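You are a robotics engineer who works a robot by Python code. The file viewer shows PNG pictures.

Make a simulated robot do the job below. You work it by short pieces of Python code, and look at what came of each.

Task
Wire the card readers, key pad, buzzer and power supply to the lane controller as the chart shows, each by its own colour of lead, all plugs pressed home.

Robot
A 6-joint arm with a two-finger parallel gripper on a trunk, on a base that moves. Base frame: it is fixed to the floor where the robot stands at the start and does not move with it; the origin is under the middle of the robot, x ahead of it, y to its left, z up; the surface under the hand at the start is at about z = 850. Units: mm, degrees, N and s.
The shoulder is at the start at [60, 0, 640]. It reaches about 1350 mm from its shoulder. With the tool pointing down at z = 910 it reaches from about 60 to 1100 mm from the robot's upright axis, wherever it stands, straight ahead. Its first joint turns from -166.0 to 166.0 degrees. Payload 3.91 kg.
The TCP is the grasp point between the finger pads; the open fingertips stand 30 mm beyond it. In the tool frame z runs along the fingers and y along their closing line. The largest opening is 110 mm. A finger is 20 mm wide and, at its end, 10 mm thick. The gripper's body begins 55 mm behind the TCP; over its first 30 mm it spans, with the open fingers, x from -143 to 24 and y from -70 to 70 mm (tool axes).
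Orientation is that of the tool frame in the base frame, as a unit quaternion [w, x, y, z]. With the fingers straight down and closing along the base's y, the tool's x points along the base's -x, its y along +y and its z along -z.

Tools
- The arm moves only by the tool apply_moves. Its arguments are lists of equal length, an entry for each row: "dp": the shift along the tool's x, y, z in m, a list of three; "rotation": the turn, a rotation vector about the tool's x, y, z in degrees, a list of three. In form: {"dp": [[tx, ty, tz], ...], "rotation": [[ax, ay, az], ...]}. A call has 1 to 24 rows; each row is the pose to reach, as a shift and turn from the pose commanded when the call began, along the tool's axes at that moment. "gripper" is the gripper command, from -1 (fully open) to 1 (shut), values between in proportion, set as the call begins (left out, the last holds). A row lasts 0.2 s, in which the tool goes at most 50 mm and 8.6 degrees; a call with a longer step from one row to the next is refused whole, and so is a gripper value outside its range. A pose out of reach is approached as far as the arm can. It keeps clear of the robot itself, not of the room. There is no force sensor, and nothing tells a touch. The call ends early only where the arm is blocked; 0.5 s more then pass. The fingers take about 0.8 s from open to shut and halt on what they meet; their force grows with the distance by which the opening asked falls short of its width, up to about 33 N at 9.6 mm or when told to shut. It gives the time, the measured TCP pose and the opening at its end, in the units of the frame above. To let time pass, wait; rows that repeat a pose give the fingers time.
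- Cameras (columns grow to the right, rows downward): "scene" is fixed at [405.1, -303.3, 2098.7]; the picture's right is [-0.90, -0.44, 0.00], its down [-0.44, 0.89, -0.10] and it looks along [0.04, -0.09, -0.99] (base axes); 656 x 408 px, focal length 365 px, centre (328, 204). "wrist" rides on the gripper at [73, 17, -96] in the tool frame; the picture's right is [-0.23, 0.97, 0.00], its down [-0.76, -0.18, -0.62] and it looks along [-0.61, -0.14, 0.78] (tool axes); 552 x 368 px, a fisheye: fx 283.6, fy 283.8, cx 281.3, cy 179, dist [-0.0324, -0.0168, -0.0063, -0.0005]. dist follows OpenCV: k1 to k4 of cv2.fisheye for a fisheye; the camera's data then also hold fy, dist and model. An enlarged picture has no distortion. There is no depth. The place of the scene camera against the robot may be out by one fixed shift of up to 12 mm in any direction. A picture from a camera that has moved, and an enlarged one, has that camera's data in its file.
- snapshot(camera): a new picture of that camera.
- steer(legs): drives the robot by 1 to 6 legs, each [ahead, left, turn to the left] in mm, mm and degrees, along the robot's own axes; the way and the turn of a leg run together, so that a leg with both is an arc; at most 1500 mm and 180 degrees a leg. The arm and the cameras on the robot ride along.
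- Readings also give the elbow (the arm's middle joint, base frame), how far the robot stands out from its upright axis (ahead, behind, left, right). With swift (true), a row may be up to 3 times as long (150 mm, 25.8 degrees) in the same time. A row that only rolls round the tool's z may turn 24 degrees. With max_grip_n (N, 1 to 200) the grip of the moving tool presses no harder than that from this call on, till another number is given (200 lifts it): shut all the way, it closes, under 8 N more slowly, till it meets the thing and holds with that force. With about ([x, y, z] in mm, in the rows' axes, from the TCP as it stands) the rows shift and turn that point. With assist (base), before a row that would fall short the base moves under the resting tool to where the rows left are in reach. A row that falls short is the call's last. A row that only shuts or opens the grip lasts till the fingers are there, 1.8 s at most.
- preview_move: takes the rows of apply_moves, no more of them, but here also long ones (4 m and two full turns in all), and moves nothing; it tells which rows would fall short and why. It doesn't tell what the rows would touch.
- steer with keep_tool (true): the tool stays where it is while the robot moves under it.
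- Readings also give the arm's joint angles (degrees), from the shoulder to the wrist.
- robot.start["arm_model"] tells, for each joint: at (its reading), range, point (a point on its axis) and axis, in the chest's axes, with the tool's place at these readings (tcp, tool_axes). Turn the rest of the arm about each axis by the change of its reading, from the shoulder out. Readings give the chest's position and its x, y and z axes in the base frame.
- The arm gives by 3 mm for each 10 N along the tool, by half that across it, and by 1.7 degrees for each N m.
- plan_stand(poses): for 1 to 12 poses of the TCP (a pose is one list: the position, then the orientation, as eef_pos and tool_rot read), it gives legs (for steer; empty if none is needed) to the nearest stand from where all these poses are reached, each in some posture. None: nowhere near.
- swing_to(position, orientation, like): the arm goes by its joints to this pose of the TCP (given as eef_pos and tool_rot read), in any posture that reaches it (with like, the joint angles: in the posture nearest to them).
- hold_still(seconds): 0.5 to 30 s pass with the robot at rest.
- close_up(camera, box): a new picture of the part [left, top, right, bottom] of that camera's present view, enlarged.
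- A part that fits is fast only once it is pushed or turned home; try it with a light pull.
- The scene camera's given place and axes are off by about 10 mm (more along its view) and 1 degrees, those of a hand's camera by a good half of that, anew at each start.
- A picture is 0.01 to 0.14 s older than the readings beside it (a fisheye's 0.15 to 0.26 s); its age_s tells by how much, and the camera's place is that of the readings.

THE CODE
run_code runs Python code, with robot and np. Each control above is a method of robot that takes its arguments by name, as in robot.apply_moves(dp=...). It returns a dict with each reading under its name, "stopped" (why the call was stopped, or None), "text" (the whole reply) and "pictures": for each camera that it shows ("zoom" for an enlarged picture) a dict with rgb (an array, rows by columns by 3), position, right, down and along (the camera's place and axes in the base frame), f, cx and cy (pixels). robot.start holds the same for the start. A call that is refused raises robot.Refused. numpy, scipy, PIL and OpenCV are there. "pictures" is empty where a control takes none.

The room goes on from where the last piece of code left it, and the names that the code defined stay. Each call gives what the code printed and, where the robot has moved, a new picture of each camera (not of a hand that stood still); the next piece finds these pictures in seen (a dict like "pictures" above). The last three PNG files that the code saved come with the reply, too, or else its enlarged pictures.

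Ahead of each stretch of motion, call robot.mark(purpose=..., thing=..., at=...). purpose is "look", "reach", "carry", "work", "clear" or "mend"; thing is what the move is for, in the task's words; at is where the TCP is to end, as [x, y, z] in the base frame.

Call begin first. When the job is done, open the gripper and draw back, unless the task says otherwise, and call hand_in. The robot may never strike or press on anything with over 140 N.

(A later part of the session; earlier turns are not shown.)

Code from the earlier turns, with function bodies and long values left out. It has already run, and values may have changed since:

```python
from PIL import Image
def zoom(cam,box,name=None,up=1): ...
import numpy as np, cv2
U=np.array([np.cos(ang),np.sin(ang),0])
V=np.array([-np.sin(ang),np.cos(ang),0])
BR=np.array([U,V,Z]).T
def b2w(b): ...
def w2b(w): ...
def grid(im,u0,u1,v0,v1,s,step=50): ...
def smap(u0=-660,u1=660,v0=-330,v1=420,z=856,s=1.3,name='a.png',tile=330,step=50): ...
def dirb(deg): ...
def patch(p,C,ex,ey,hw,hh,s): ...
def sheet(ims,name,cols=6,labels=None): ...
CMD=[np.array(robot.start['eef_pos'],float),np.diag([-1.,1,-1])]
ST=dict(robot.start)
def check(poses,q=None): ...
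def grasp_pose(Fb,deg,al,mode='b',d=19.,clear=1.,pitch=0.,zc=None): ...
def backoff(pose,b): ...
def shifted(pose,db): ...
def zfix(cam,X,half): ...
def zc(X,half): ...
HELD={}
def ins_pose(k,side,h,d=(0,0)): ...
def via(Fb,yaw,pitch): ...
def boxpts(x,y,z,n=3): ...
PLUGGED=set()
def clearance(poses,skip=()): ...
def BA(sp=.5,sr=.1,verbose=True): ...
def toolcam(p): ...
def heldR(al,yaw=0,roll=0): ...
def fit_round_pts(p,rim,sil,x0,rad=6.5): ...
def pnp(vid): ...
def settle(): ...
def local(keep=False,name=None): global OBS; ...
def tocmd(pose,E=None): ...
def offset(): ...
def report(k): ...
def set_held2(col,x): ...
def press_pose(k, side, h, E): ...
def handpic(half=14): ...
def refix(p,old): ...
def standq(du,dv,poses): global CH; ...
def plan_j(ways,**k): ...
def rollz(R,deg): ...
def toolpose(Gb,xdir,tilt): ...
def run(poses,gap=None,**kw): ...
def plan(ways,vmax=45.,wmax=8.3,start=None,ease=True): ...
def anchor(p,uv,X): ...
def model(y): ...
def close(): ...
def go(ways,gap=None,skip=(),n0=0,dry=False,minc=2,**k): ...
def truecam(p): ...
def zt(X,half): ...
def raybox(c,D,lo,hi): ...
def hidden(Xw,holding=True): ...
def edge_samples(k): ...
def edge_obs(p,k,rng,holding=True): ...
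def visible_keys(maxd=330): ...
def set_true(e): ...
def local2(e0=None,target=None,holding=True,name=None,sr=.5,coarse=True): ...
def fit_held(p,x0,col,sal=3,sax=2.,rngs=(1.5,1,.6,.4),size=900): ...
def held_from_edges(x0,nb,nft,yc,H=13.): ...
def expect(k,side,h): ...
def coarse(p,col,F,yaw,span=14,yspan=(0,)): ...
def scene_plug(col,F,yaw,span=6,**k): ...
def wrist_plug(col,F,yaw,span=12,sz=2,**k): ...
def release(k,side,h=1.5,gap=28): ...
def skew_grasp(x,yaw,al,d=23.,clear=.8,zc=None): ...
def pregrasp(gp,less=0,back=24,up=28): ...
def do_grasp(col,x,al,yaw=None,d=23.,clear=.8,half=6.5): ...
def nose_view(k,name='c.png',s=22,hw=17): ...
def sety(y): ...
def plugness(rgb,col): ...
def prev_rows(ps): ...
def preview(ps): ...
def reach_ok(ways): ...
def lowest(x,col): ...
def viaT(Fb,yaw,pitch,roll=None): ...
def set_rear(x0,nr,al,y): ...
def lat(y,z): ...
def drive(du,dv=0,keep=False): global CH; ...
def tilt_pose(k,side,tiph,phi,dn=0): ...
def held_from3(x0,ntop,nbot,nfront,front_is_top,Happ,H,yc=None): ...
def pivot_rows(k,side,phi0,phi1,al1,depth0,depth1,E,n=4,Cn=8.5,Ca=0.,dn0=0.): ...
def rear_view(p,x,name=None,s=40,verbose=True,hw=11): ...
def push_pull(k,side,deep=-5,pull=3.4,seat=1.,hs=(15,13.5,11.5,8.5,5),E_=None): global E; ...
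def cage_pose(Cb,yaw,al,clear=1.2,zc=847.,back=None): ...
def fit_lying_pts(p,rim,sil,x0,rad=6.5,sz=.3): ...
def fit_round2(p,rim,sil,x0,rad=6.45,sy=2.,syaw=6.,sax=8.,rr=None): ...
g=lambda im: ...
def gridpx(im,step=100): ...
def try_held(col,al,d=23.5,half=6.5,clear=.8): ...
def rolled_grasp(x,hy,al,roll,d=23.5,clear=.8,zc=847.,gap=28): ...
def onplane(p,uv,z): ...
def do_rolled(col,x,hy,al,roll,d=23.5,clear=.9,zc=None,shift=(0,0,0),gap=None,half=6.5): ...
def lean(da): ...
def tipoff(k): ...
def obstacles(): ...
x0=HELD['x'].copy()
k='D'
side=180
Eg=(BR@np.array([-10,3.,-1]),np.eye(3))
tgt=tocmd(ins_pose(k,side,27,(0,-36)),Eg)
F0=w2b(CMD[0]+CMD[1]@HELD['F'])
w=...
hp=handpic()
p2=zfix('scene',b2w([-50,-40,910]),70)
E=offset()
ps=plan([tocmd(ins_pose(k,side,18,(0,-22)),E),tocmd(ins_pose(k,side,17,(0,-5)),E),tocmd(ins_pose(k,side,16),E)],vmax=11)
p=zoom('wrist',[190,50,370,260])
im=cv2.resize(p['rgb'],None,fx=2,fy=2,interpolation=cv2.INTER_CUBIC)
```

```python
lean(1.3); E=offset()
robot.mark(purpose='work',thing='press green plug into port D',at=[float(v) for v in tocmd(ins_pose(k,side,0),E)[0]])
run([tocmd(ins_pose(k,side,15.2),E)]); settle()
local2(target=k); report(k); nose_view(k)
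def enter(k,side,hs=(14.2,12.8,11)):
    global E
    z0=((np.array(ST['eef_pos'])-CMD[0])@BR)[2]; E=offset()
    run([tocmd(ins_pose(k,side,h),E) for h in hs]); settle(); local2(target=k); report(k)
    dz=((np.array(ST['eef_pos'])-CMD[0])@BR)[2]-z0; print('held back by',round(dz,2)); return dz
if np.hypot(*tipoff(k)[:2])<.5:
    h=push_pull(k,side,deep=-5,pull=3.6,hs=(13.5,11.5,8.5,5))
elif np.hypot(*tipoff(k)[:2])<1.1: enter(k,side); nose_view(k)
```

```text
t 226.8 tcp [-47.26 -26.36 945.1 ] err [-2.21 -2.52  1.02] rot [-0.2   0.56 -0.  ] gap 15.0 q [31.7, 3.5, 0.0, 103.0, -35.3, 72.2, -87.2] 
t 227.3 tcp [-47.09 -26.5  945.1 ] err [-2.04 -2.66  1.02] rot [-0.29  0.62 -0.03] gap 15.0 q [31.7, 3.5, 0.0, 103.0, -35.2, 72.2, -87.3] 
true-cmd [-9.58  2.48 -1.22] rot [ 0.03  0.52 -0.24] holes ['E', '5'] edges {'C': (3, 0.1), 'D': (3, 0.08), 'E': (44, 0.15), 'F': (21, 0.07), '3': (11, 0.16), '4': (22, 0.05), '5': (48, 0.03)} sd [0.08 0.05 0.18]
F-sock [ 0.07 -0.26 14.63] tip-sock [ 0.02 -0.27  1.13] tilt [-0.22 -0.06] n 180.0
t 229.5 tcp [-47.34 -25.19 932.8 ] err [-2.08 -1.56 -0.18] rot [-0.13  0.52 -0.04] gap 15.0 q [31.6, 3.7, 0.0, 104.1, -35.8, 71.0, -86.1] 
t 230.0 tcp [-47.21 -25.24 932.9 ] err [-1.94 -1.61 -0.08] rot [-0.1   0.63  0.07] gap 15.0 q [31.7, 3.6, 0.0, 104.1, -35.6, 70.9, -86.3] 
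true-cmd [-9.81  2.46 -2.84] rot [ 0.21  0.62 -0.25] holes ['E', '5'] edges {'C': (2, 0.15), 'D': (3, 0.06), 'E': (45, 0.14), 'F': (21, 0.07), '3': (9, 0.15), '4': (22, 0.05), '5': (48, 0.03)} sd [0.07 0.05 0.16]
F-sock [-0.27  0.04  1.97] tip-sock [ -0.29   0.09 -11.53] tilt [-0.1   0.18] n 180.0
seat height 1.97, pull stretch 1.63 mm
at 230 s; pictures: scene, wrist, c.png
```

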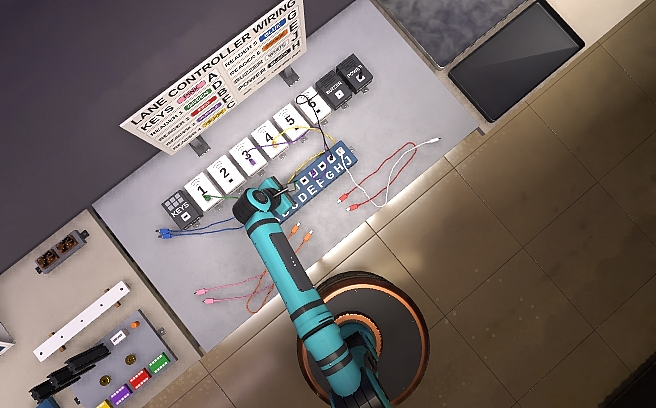

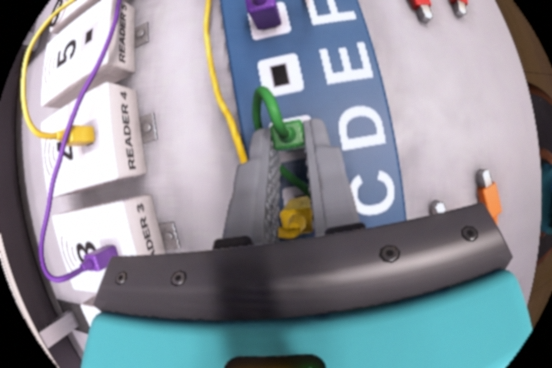

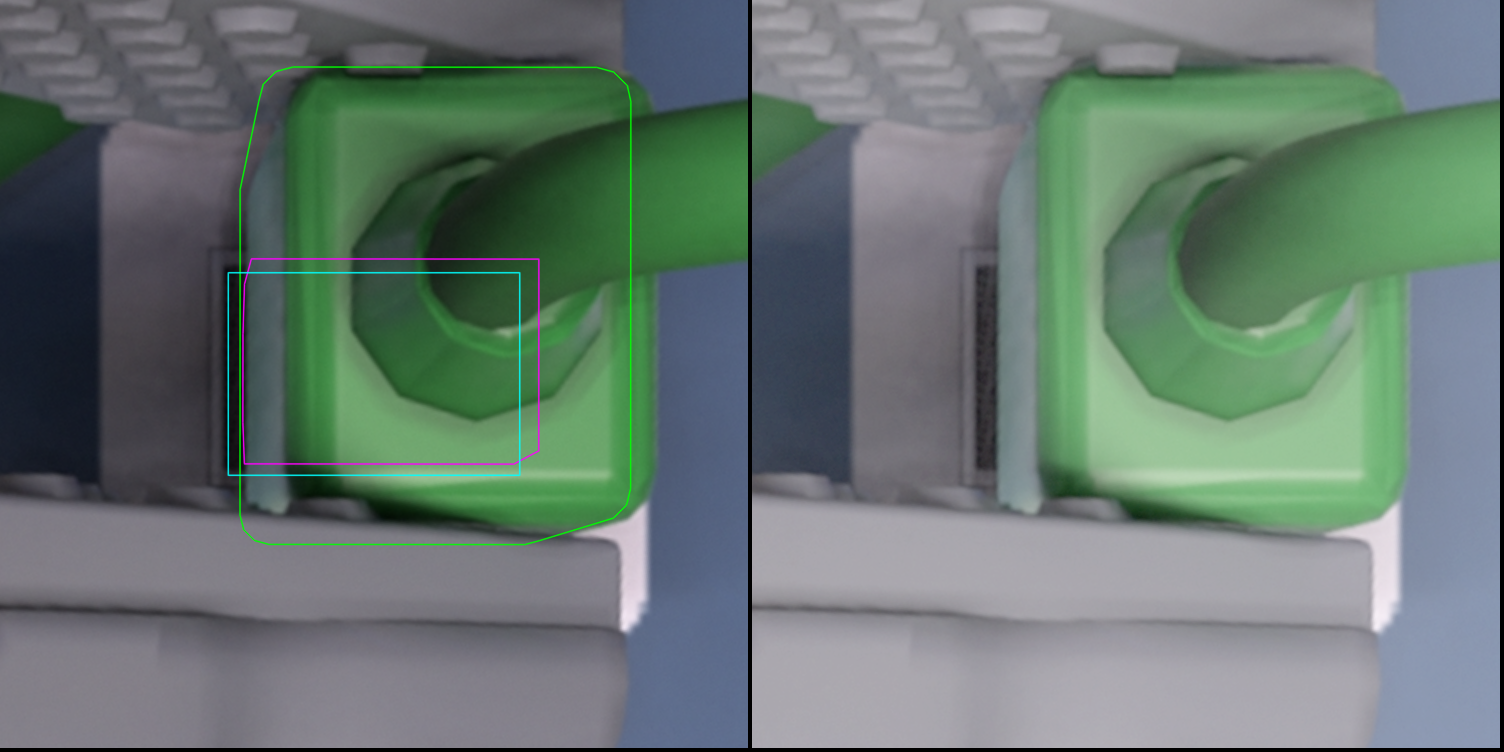

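```python
PLUGGED.add('D')
p=zfix('scene',b2w([-475,145,853]),70); im=patch(p,b2w([-470,140,853]),U,V,50,50,10); grid(im,-520,-420,90,190,10,10).save('a.png')
xa,ov=scene_plug('blue',[-491,169],140,span=4,sr=5); xb,ov2=scene_plug('blue',[-494,148],143,span=4,sr=5); sheet(ov+ov2,'b.png')
```

```text
coarse 0.67 [-489.   165.   852.5] 140
blue [-488.83  164.23  852.5   139.49   -0.01   -0.38   28.     15.9    13.  ] [67] 60 0.09 sd [0.1  0.1  0.05 0.34 0.5  0.69]
coarse 0.65 [-494.   144.   852.5] 148
blue [-492.8   143.71  852.5   145.15   -0.02   -1.86   28.     15.9    13.  ] [67] 60 0.07 sd [0.1  0.1  0.05 0.31 0.5  0.68]
at 230 s; pictures: a.png, b.png
```

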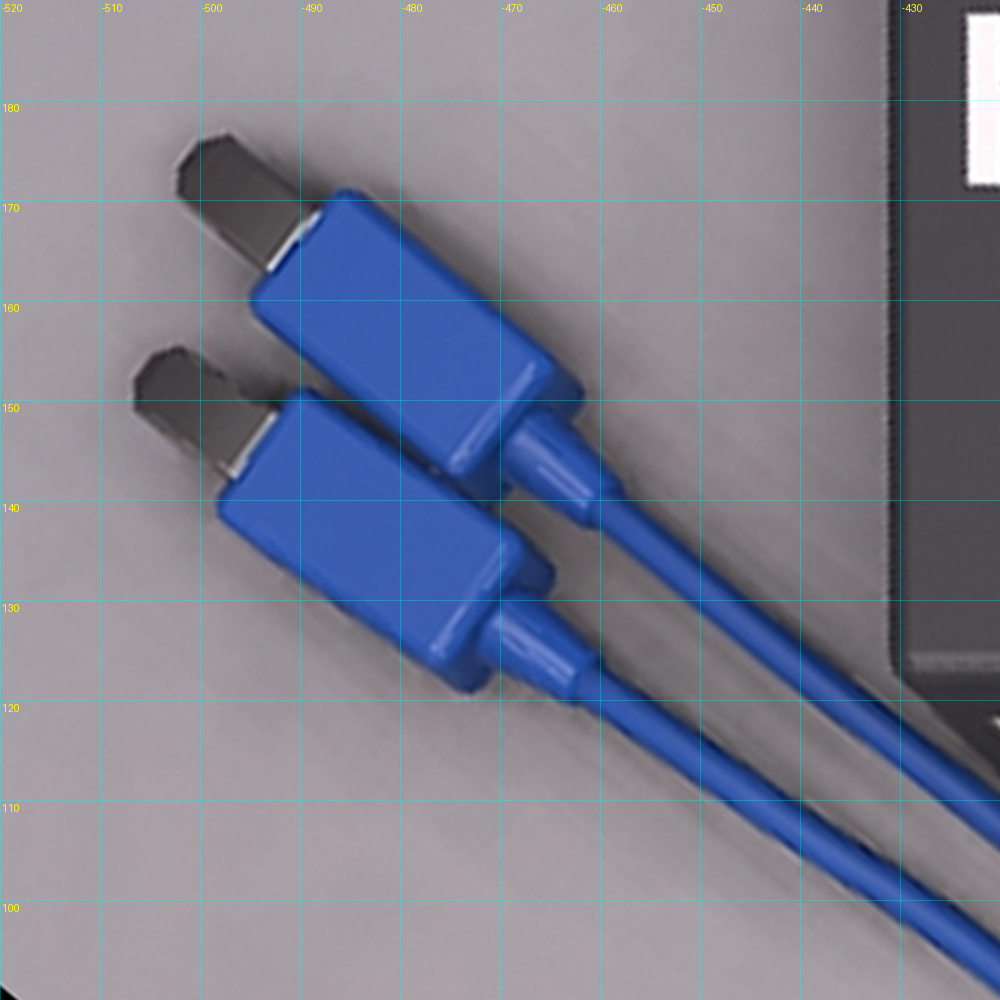

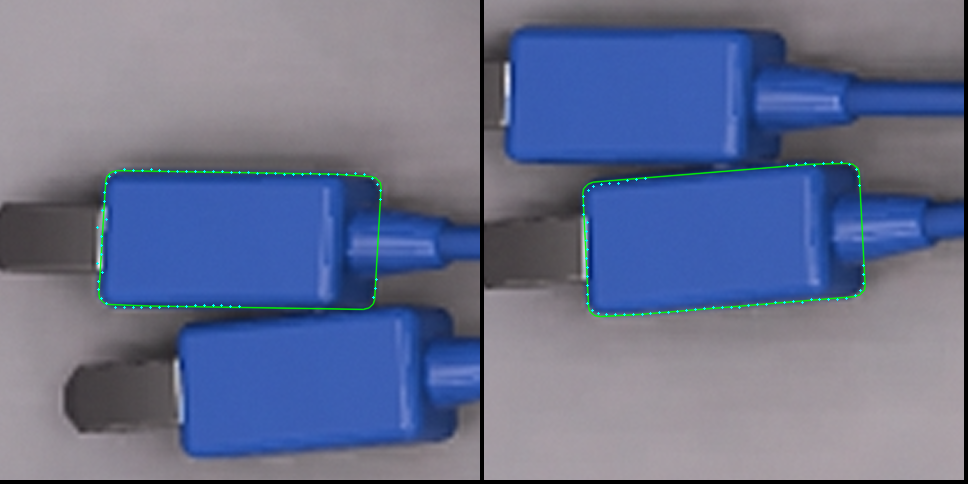

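```python
SH=np.array([-17.,6,0])
cabL=np.array([-455.,115.5])   # BL cable, true coordinates
hy=143.
def tip_pose(Cb,hy,al,clear,zc=845.8): return grasp_pose(Cb,hy,al,d=0,clear=clear,zc=zc)
right=(dirb(hy-90)@BR)[:2]
C0=cabL+right*8.5-right*(12+5)-SH[:2]-4*(dirb(hy)@BR)[:2]
s1=tip_pose(C0,hy,68,1.2); pg=shifted(backoff(s1,8),[0,0,24])
st=press_pose('D',180,1.9,E)
w=[backoff(st,60),toolpose([-160,-15,1010],355,-22),toolpose([-370,65,975],330,12),pg]
ps=plan(w,start=st)+plan([s1],start=pg); check(ps); clearance([shifted(q,SH) for q in ps[4:]]); assert preview(ps); print(len(ps))
release('D',180,1.9,gap=24)
robot.mark(purpose='reach',thing='blue lead: part its two plugs',at=[float(v) for v in s1[0]])
go(w,n0=2); settle()
xa_c,ov=wrist_plug('blue',np.r_[xa[:2]-SH[:2],852.],xa[3],span=6,sr=3,sz=.5); xb_c,ov2=wrist_plug('blue',np.r_[xb[:2]-SH[:2],852.],xb[3],span=6,sr=3,sz=.5)
p=zc(b2w([*(cabL-SH[:2]),848]),50); im=patch(p,b2w([*(cabL-SH[:2]),848.]),U,V,40,40,10); c=cabL-SH[:2]
sheet(ov+ov2+[np.array(grid(im,c[0]-40,c[0]+40,c[1]-40,c[1]+40,10,10).convert('RGB'))],'a.png')
m=smap(-400,100,-130,230,880,3.4,'c.png')
```

```text
qmin [ 13.   3.   0.  87. -36.  55. -86.   0.] qmax [ 31.  13.   0. 102.  18.  88. -49.   0.] maxstep [2. 1. 0. 4. 7. 7. 6. 0.]
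clear [(1.4, ('finger', 'table'), 9), (9.7, ('finger', 'devK'), 9)]
14
t 230.7 tcp [-45.59 -27.15 933.2 ] err [-0.33 -3.51  1.92] rot [-0.41  0.28 -0.06] gap 23.8 q [31.6, 3.7, 0.0, 104.1, -35.9, 71.3, -86.3] 
qmin [ 13.   3.   0.  87. -36.  58. -86.   0.] qmax [ 31.  12.   0. 102.  17.  88. -49.   0.] maxstep [2. 1. 0. 4. 7. 7. 6. 0.]
clear [(3.0, ('finger', 'devK'), 10)]
rows 13
t 234.1 tcp [-438.39   94.9   913.2 ] err [-2.43 -2.41  3.22] rot [-0.28  0.41  0.08] gap 23.8 q [13.2, 11.3, 0.0, 94.6, 17.8, 58.5, -49.5] 
t 234.6 tcp [-438.34   95.04  913.1 ] err [-2.38 -2.28  3.12] rot [-0.28  0.41  0.08] gap 23.8 q [13.2, 11.3, 0.0, 94.6, 17.8, 58.5, -49.5] 
coarse 0.14 [-477.83  152.23  852.  ] 139.49046772392978
blue [-471.33  154.47  851.6   140.04    0.27   -1.09   28.     15.9    13.  ] [24] 18 0.1 sd [0.45 0.47 0.5  0.71 0.5  1.75]
coarse 0.62 [-473.8   133.71  852.  ] 145.14973245940598
blue [-475.32  134.5   851.01  146.41    0.57    0.6    28.     15.9    13.  ] [63] 59 0.04 sd [0.39 0.34 0.38 0.31 0.46 0.9 ]
at 235 s; pictures: scene, wrist, c.png
```

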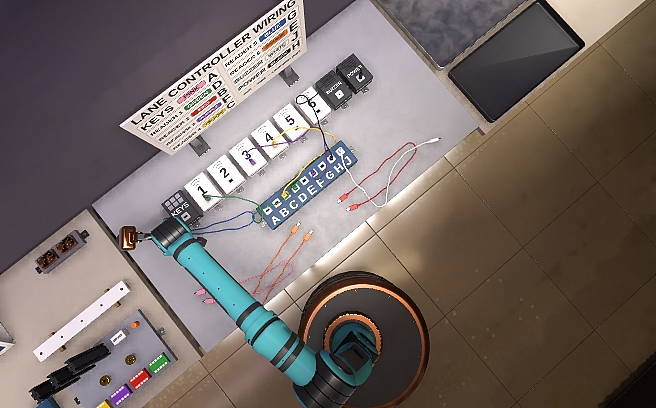

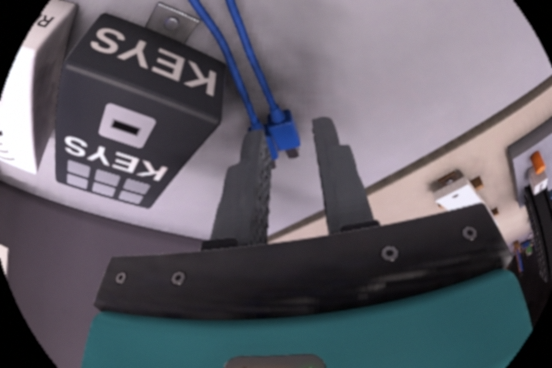

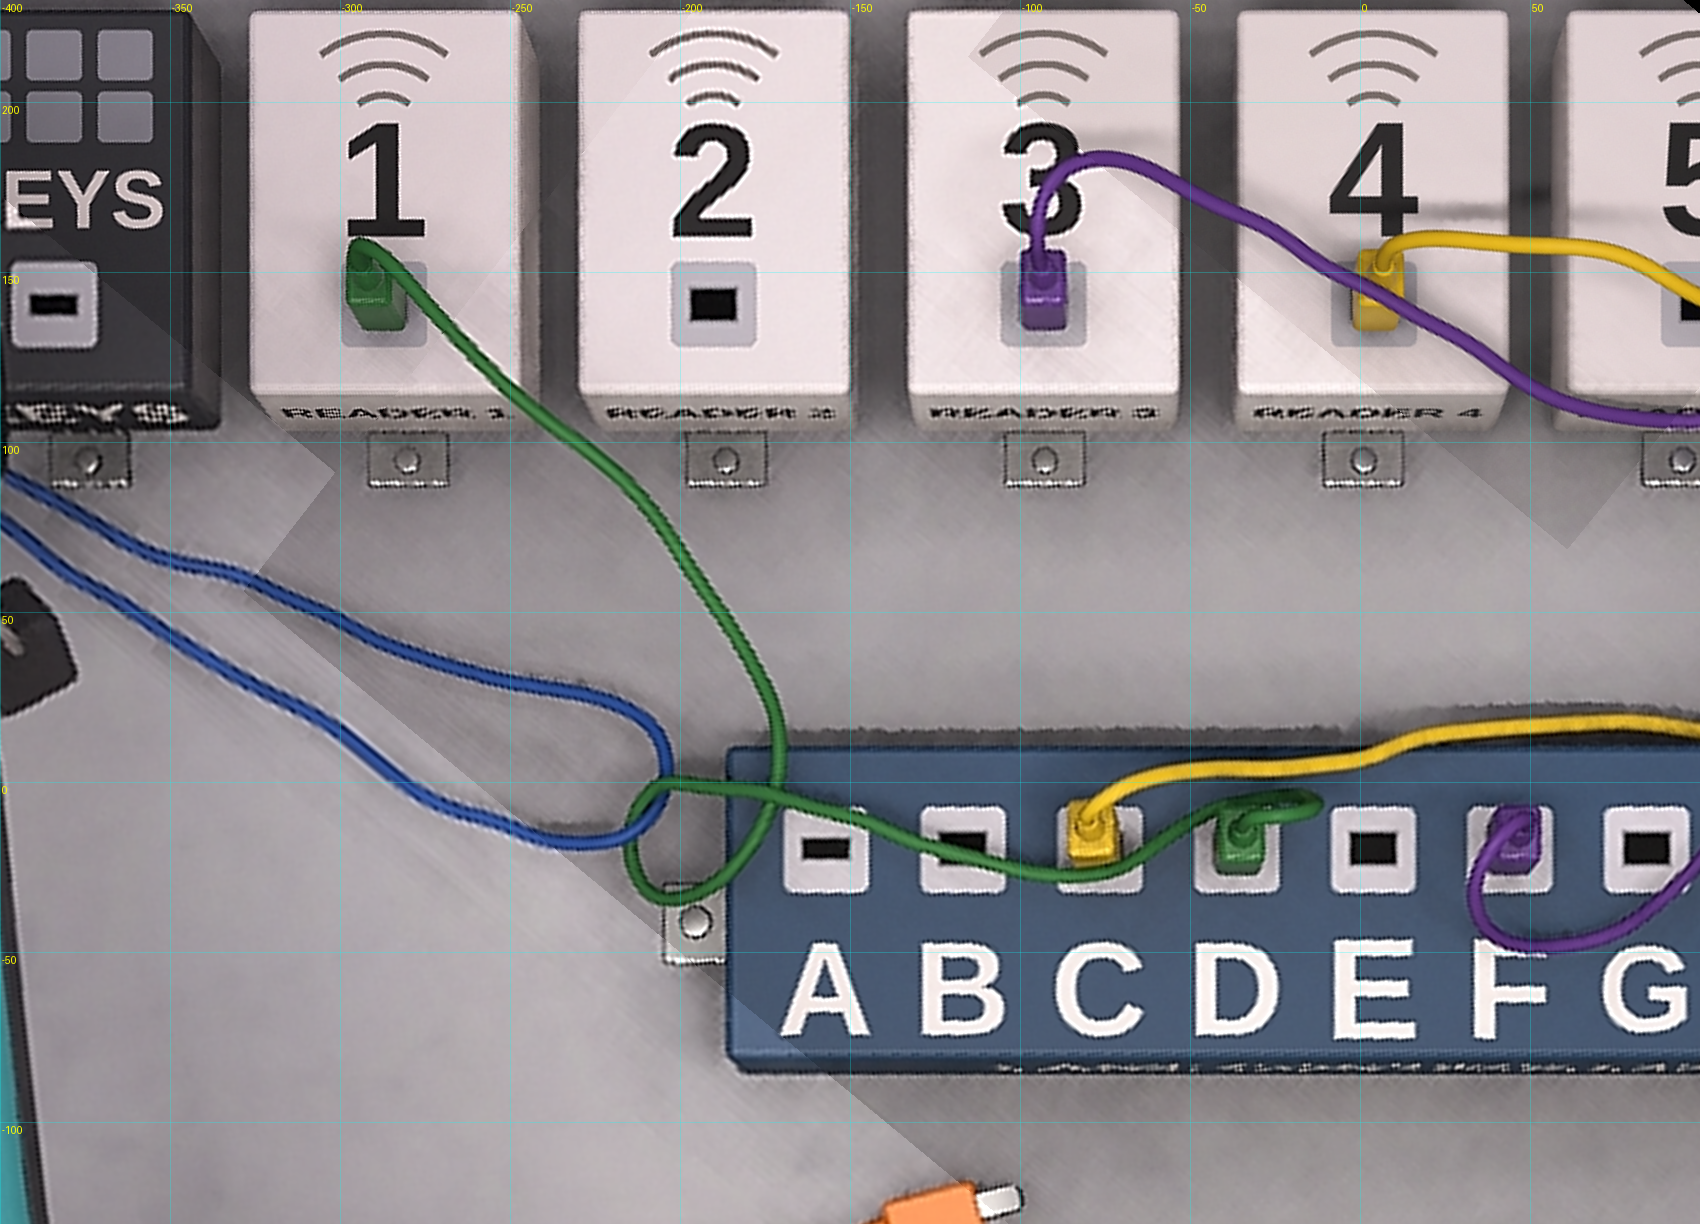

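```python
SH=np.array([-17.5,9.2,0]); c=cabL-SH[:2]
C0=cabL+right*8.3-right*(12+5)-SH[:2]-4*(dirb(hy)@BR)[:2]
s1=tip_pose(C0,hy,70,1.2,zc=845.2)
p=zc(b2w([*c,848]),50); im=patch(p,b2w([*c,847.5]),U,V,40,40,10).copy()
for sgn in(1,-1):
    Q=np.array([w2b(s1[0]+s1[1]@np.array([xx,sgn*yy,30.])) for xx,yy in((10,12),(10,22),(-10,22),(-10,12))])
    cv2.polylines(im,[np.round(np.c_[(Q[:,0]-c[0]+40)*10,(c[1]+40-Q[:,1])*10]).astype(np.int32)],True,(255,255,0),1)
grid(im,c[0]-40,c[0]+40,c[1]-40,c[1]+40,10,10).save('a.png')
clearance([shifted(s1,SH)])
```

```text
clear [(0.8, ('finger', 'table'), 0), (10.9, ('finger', 'devK'), 0)]
at 235 s; pictures: a.png
```

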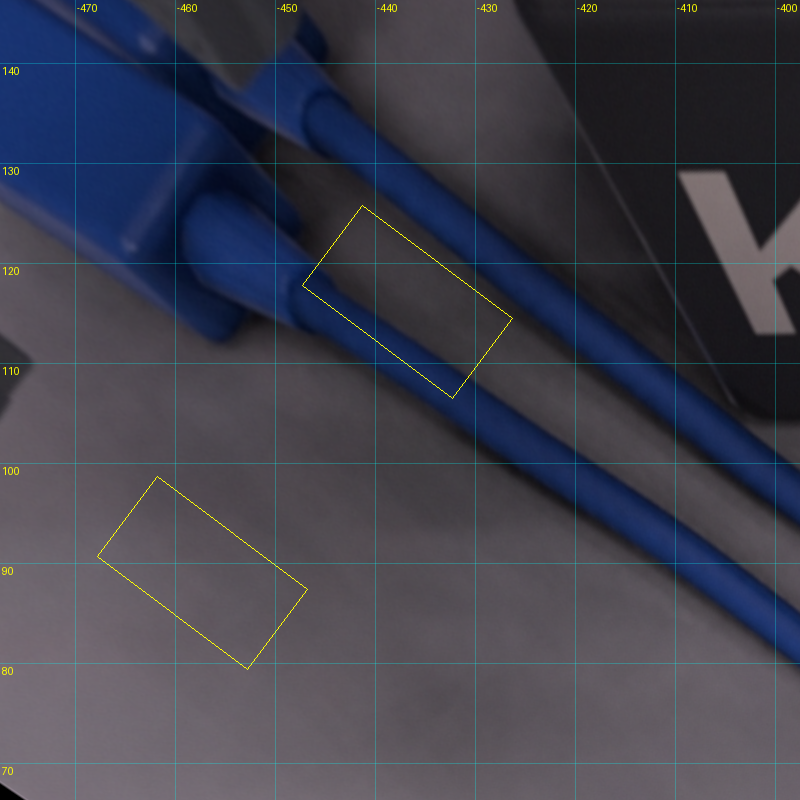

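```python
C0=C0+right*1.8
s1=tip_pose(C0,hy,70,1.4,zc=845.2); s2=tip_pose(C0+74*(dirb(236)@BR)[:2],hy+6,66,1.4,zc=845.2)
xa_c=np.r_[xa[:2]-SH[:2],851.4,xa[3]+1]
for h2,al,ro in ((139,42,0),(128,42,0),(125,42,-3),(120,41,-3),(128,41,-5)):
    print(h2,al,ro,end=' '); clearance([shifted(rolled_grasp(xa_c,h2,al,ro,zc=845.2),SH+[0,0,1])])
gp=rolled_grasp(xa_c,126,42,-3,zc=845.2); pg=pregrasp(gp,back=10,up=30); pg=shifted(pg,[-8,-4,0])
p1=plan([shifted(s1,[0,0,10]),s1],vmax=14,wmax=3); p2=plan([s2],start=s1,vmax=22); p3=plan([shifted(s2,[0,2,24]),pg],start=s2,vmax=35)
ps=p1+p2+p3; check(ps); clearance([shifted(q,SH+[0,0,1]) for q in ps]); assert preview(ps)
robot.mark(purpose='work',thing='blue lead: draw one plug away from the other',at=[float(v) for v in s2[0]])
run(p1+p2)
robot.mark(purpose='reach',thing='blue lead, first plug',at=[float(v) for v in gp[0]])
run(p3); settle()
x,ov=wrist_plug('blue',xa_c[:3],xa_c[3],span=10,sr=3,sz=.7); sheet(ov,'a.png')
m=smap(-600,-300,-40,230,853,4,'c.png',step=20)
```

```text
139 42 0 clear [(1.4, ('finger', 'table'), 0), (4.1, ('body', 'devK'), 0), (11.2, ('finger', 'devK'), 0)]
128 42 0 clear [(1.4, ('finger', 'table'), 0), (4.1, ('body', 'devK'), 0), (13.2, ('finger', 'devK'), 0)]
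125 42 -3 clear [(1.4, ('finger', 'table'), 0), (7.6, ('body', 'devK'), 0), (15.0, ('finger', 'devK'), 0)]
120 41 -3 clear [(1.4, ('finger', 'table'), 0), (7.6, ('body', 'devK'), 0), (16.3, ('finger', 'devK'), 0), (23.7, ('cam', 'table'), 0)]
128 41 -5 clear [(1.4, ('finger', 'table'), 0), (8.6, ('body', 'devK'), 0), (14.4, ('finger', 'devK'), 0), (24.1, ('cam', 'table'), 0)]
qmin [ 10.   7.   0.  94.  16.  26. -55.   0.] qmax [ 13.  13.   0. 107.  41.  58. -49.   0.] maxstep [1. 1. 0. 2. 6. 7. 2. 0.]
clear [(2.0, ('finger', 'table'), 7), (9.9, ('finger', 'devK'), 3)]
t 237.0 tcp [-478.72   33.41  883.9 ] err [-1.51 -2.04  5.83] rot [ 0.16  0.1  -0.09] gap 24.3 q [9.5, 7.4, 0.0, 103.0, 20.9, 53.4, -54.5] 
t 239.1 tcp [-449.95  110.99  907.5 ] err [-1.88 -2.86  2.88] rot [-0.12  0.26 -0.31] gap 23.7 q [13.0, 6.7, 0.0, 106.8, 40.4, 26.0, -52.3] 
t 239.6 tcp [-450.26  111.18  907.6 ] err [-2.18 -2.67  2.98] rot [-0.28  0.24 -0.17] gap 23.7 q [13.0, 6.7, 0.0, 106.7, 40.2, 26.2, -52.2] 
coarse 0.0 [-481.33  145.03  851.4 ] 140.49046772392978
blue [-481.33  145.03  851.4   140.49    0.      0.     28.     15.9    13.  ] [0] 0 9 sd [10.  10.   0.7 15.   0.5  3. ]
at 240 s; pictures: scene, wrist, a.png, c.png
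```

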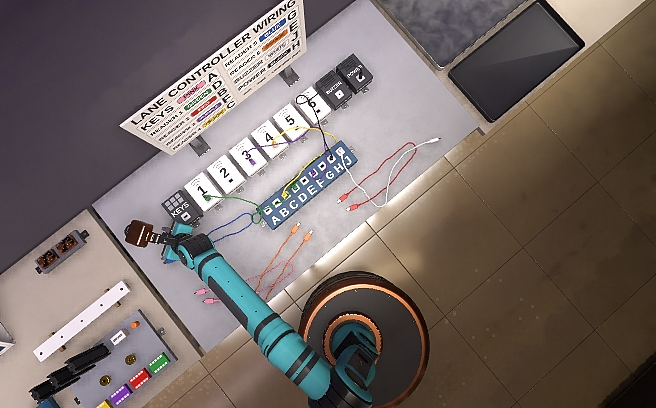

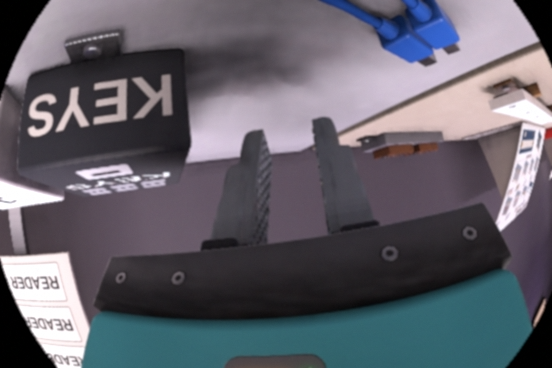

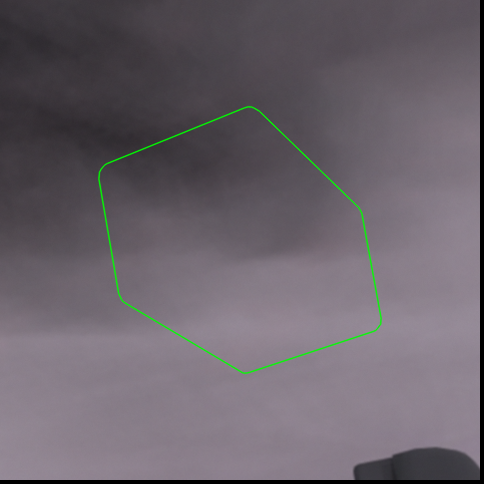

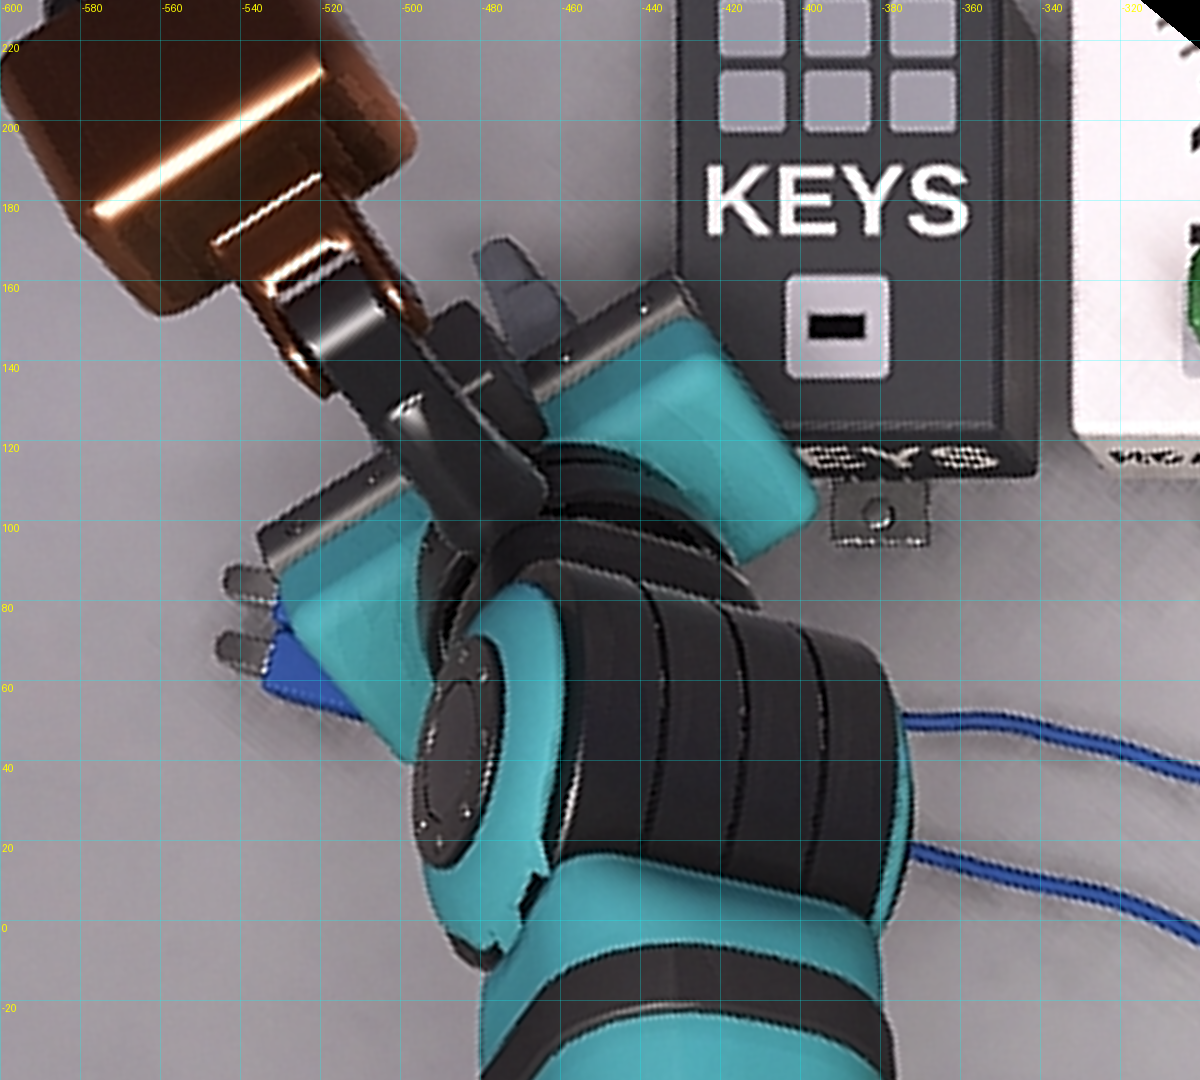

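```python
xa_c,ov=wrist_plug('blue',[-512,72,851.3],162,span=10,sr=5,sz=.3); xb_c,ov2=wrist_plug('blue',[-514,52,851.3],165,span=8,sr=5,sz=.3)
c=np.array([-470,50.]); p=zoom('wrist',[300,0,480,110]); im=patch(p,b2w([*c,848.]),U,V,70,45,9)
grid(im,c[0]-70,c[0]+70,c[1]-45,c[1]+45,9,10).save('b.png'); sheet(ov+ov2,'a.png')
```

```text
coarse 0.53 [-512.    78.   851.3] 162
blue [-513.55   74.87  851.68  168.95   -1.08   -0.02   28.     15.9    13.  ] [61] 56 0.09 sd [0.38 0.24 0.18 0.39 0.4  0.88]
coarse 0.59 [-514.    58.   851.3] 165
blue [-514.84   57.43  851.49  166.47   -0.56    0.2    28.     15.9    13.  ] [65] 58 0.07 sd [0.43 0.16 0.2  0.27 0.39 0.67]
at 240 s; pictures: b.png, a.png
```

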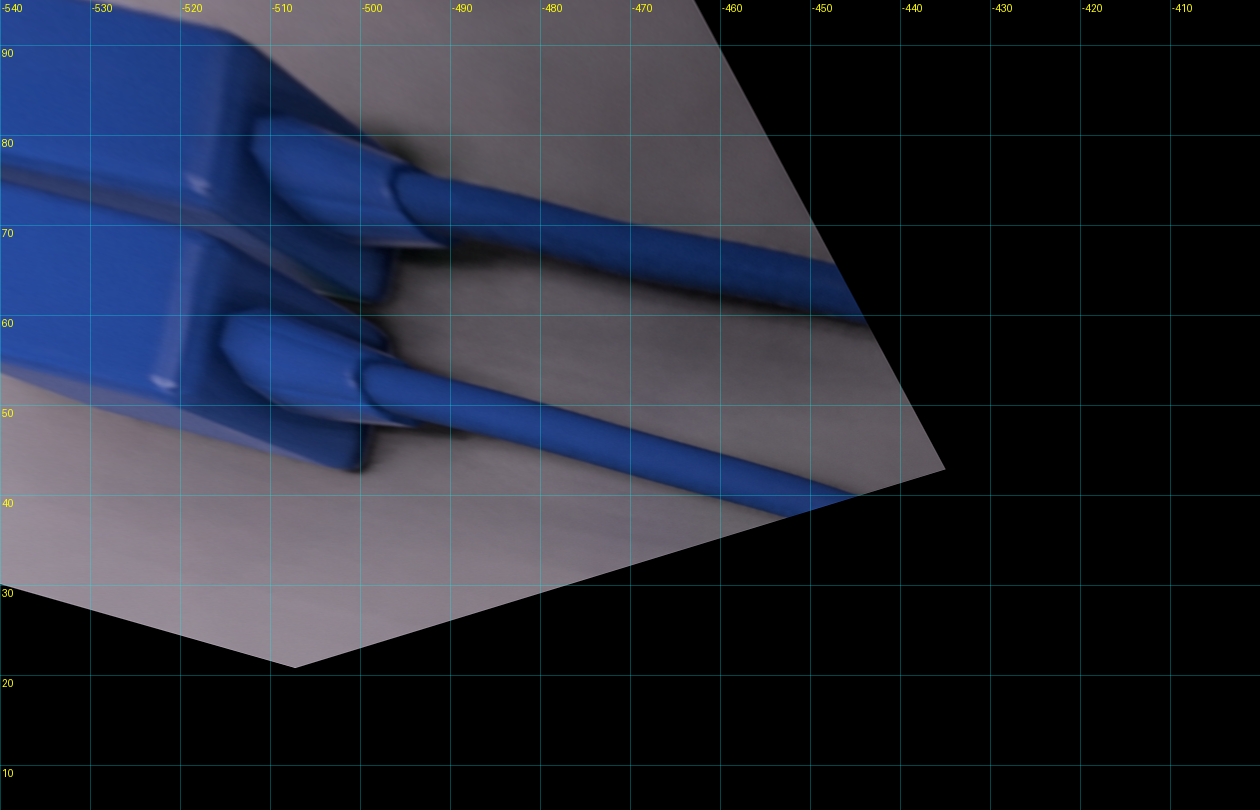

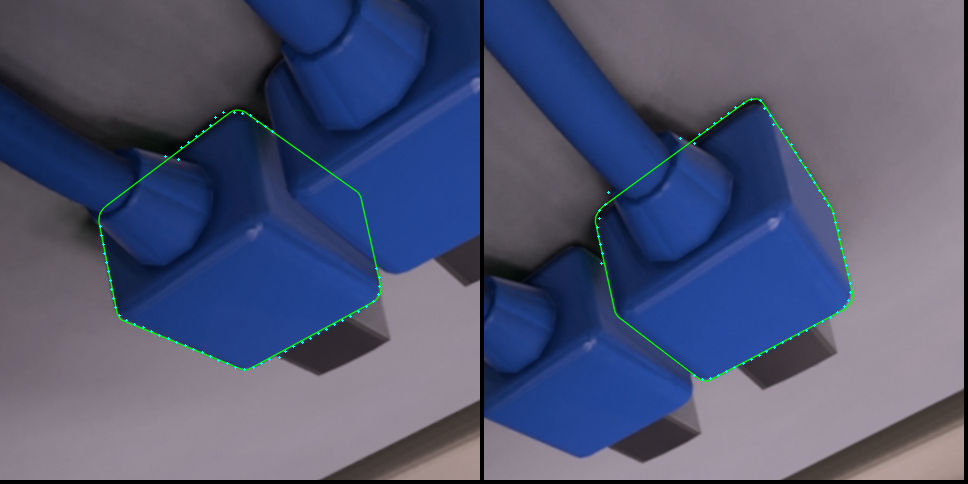

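```python
def along_pose(x,hy,al,d,lat,clear,zc=845.1):
    C=np.array(x[:2])-d*(dirb(x[3])@BR)[:2]+lat*(dirb(x[3]+90)@BR)[:2]
    return tip_pose(C,hy,al,clear,zc)
l1=along_pose(xa_c,168,47,70,-6.5,1.2); pl=shifted(l1,[0,0,17])
w=[shifted(pl,[-6,14,12]),pl]
ps=plan(w)+[l1]; clearance([shifted(q,SH+[0,0,1]) for q in ps])
go(w,n0=9); settle()
xa_c,ov=wrist_plug('blue',xa_c[:3],xa_c[3],span=6,sr=3,sz=.3); xb_c,ov2=wrist_plug('blue',xb_c[:3],xb_c[3],span=6,sr=3,sz=.3)
l1=along_pose(xa_c,168,47,70,-6.5,1.2)
c=np.array([-455,55.]); p=zc(b2w([*c,848]),45); im=patch(p,b2w([*c,849.]),U,V,40,30,14).copy()
for sgn in(1,-1):
    Q=np.array([w2b(l1[0]+l1[1]@np.array([xx,sgn*yy,zz])) for xx,yy,zz in((10,12,22),(10,22,22),(4,22,30),(4,12,30))])
    cv2.polylines(im,[np.round(np.c_[(Q[:,0]-c[0]+40)*14,(c[1]+30-Q[:,1])*14]).astype(np.int32)],True,(255,255,0),1)
grid(im,c[0]-40,c[0]+40,c[1]-30,c[1]+30,14,10).save('b.png'); sheet(ov+ov2,'a.png')
```

```text
clear [(1.7, ('finger', 'table'), 7), (10.5, ('body', 'devK'), 7), (20.7, ('finger', 'devK'), 7)]
qmin [ 14.   8.   0.  98.  44.  29. -95.   0.] qmax [ 20.  13.   0. 106.  49.  63. -59.   0.] maxstep [ 2.  1.  0.  3.  4.  7. 10.  0.]
clear []
rows 7
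t 241.9 tcp [-433.19   62.18  894.9 ] err [-2.46 -2.93  2.84] rot [-0.29  0.24 -0.12] gap 23.7 q [19.6, 10.4, 0.0, 102.1, 47.7, 62.8, -94.6] 
t 242.4 tcp [-433.24   62.27  894.9 ] err [-2.5  -2.84  2.84] rot [-0.29  0.24 -0.12] gap 23.7 q [19.6, 10.4, 0.0, 102.1, 47.7, 62.8, -94.5] 
coarse 0.56 [-513.55   72.87  851.68] 168.95235338327956
blue [-513.31   73.02  852.05  168.9    -0.6    -1.57   28.     15.9    13.  ] [54] 51 0.1 sd [0.92 0.31 0.26 0.47 0.42 0.9 ]
coarse 0.47 [-514.84   55.43  851.49] 166.4660113605563
blue [-515.95   56.44  851.42  165.29    0.02   -0.11   28.     15.9    13.  ] [48] 41 0.04 sd [0.9  0.22 0.25 0.49 0.42 0.9 ]
at 242 s; pictures: scene, wrist, b.png, a.png
```

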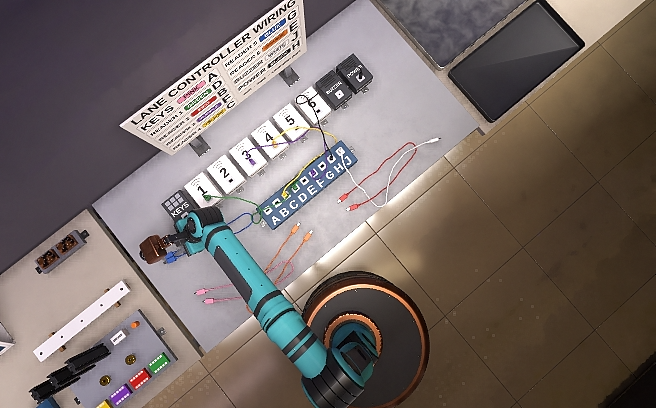

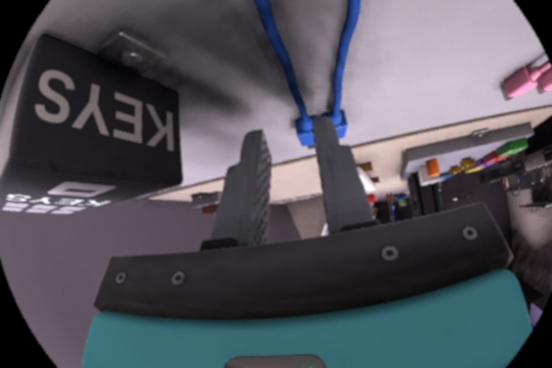

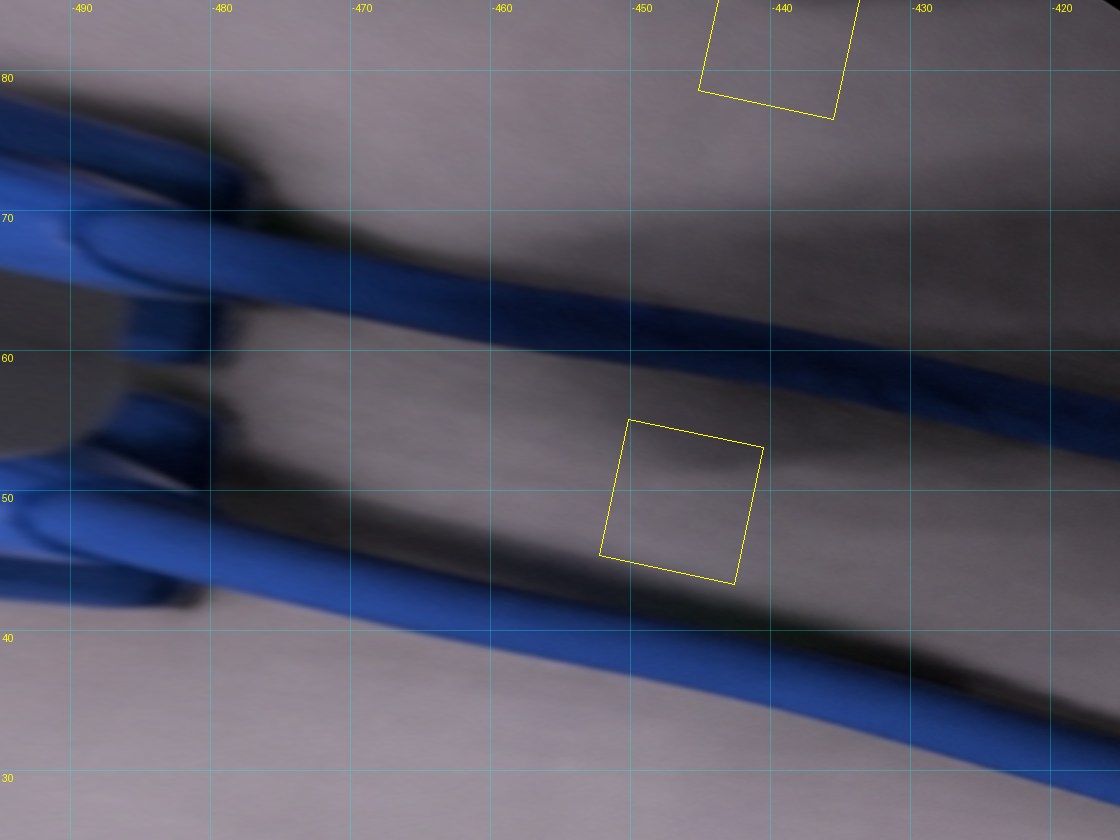

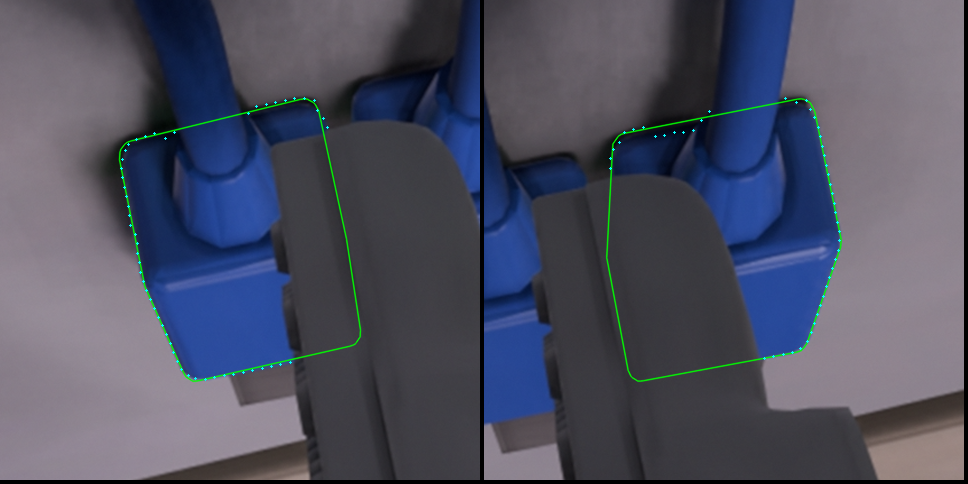

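```python
l2=along_pose(xa_c,167,43,41.5,-3.0,1.2)
p1=plan([l1],vmax=9,wmax=3); p2=plan([along_pose(xa_c,168,45,52,-6,1.2),l2],start=l1,vmax=13,wmax=3)
ps=p1+p2; check(ps); clearance([shifted(q,SH+[0,0,1]) for q in ps]); assert preview(ps)
robot.mark(purpose='work',thing='blue lead: push one plug away from the other',at=[float(v) for v in l2[0]])
run(ps)
run([l2],gap=82)
robot.mark(purpose='reach',thing='blue lead, first plug',at=[float(v) for v in rolled_grasp(xa_c,163,38,-4,zc=845.3)[0]])
run([l2],gap=28); settle()
x,ov=wrist_plug('blue',xa_c[:3],xa_c[3],span=6,sr=3,sz=.3); sheet(ov,'a.png')
```

```text
qmin [ 18.  11.   0. 102.  48.  59. -98.   0.] qmax [ 20.  12.   0. 104.  54.  62. -95.   0.] maxstep [1. 1. 0. 1. 2. 1. 1. 0.]
clear [(1.7, ('finger', 'table'), 5), (5.6, ('body', 'devK'), 6), (21.2, ('finger', 'devK'), 0)]
t 244.3 tcp [-459.92   61.2   878.2 ] err [-2.64 -3.38  4.13] rot [-0.41  0.34  0.01] gap 23.7 q [18.1, 10.9, 0.0, 104.4, 53.6, 59.9, -97.5] 
t 245.1 tcp [-460.04   62.46  878.5 ] err [-2.77 -2.12  4.43] rot [-0.36  0.16  0.08] gap 81.6 q [18.1, 11.0, 0.0, 104.4, 53.6, 59.9, -97.6] 
t 245.9 tcp [-460.25   60.72  876.3 ] err [-2.98 -3.86  2.23] rot [-0.1   0.69 -0.26] gap 28.1 q [18.1, 10.8, 0.0, 104.7, 54.3, 59.5, -98.0] 
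t 246.4 tcp [-460.17   60.54  876.3 ] err [-2.9  -4.04  2.23] rot [-0.1   0.69 -0.26] gap 28.1 q [18.1, 10.8, 0.0, 104.8, 54.3, 59.5, -98.1] 
coarse 0.78 [-513.31   75.02  852.05] 168.90286502899687
blue [-512.94   74.31  852.11  169.63   -0.83   -0.06   28.     15.9    13.  ] [81] 71 0.06 sd [0.9  0.23 0.15 0.31 0.36 0.58]
at 246 s; pictures: scene, wrist, a.png
```

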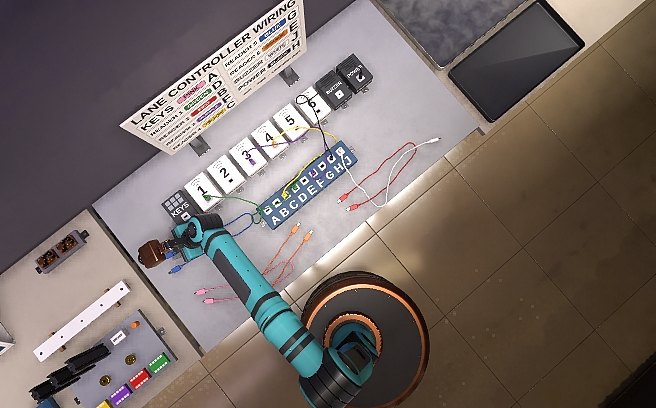

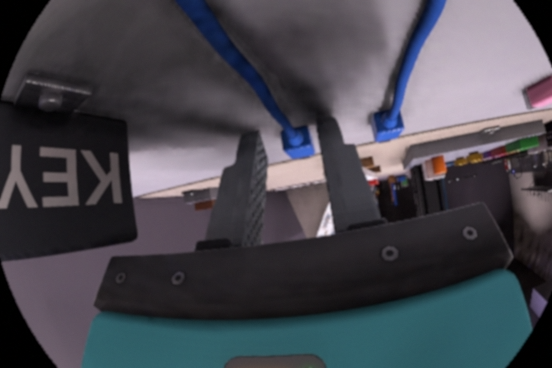

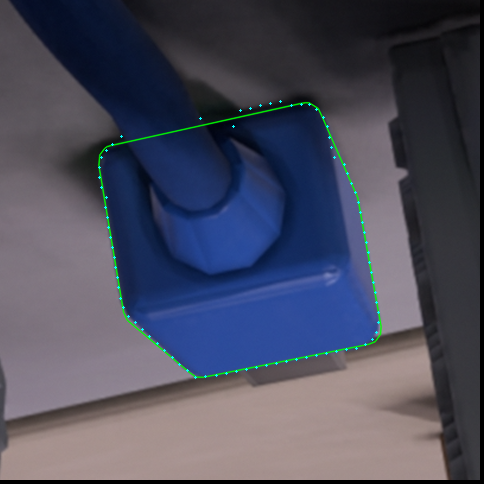

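```python
gp=rolled_grasp(x,163,37.5,-4,24,.9,845.6)
ps=plan([shifted(gp,[6,-1.5,1.]),gp],vmax=10,wmax=3); assert preview(ps); clearance([shifted(q,SH+[0,0,.6]) for q in ps])
run(ps); close(); settle()
try_held('blue',37.5,d=24,clear=1.9); x0=HELD['x'].copy()
hp=handpic(); im=rear_view(hp,x0,'b.png',s=36)
```

```text
clear [(1.5, ('finger', 'table'), 4), (4.7, ('body', 'devK'), 4), (14.9, ('cam', 'table'), 4)]
t 247.8 tcp [-475.12   59.44  878.1 ] err [-2.21 -3.6   3.93] rot [-0.27  0.17 -0.03] gap 28.1 q [17.1, 9.4, 0.0, 108.1, 62.5, 53.3, -103.9] 
t 248.4 tcp [-476.43   60.4   878.3 ] err [-3.52 -2.65  4.13] rot [-0.42  0.15  0.04] gap 15.1 q [17.0, 9.5, 0.0, 108.1, 62.5, 53.3, -103.8] 
t 248.9 tcp [-476.52   60.36  878.2 ] err [-3.61 -2.69  4.03] rot [-0.42  0.15  0.04] gap 15.1 q [17.0, 9.5, 0.0, 108.1, 62.5, 53.3, -103.8] 
n edges at y -5.5 -3 : 8.04(21) 4.79(5)
n edges at y 3 5.2 : 9.21(23) 8.62(10) 6.32(4)
y edges at n -5 -3 : -7.88(6) -7.60(2) 8.35(3) 8.76(3)
y edges at n 2 5 : -9.04(2) -7.90(8) -6.99(2) 7.15(2) 7.90(3)
at 249 s; pictures: scene, wrist, b.png
```

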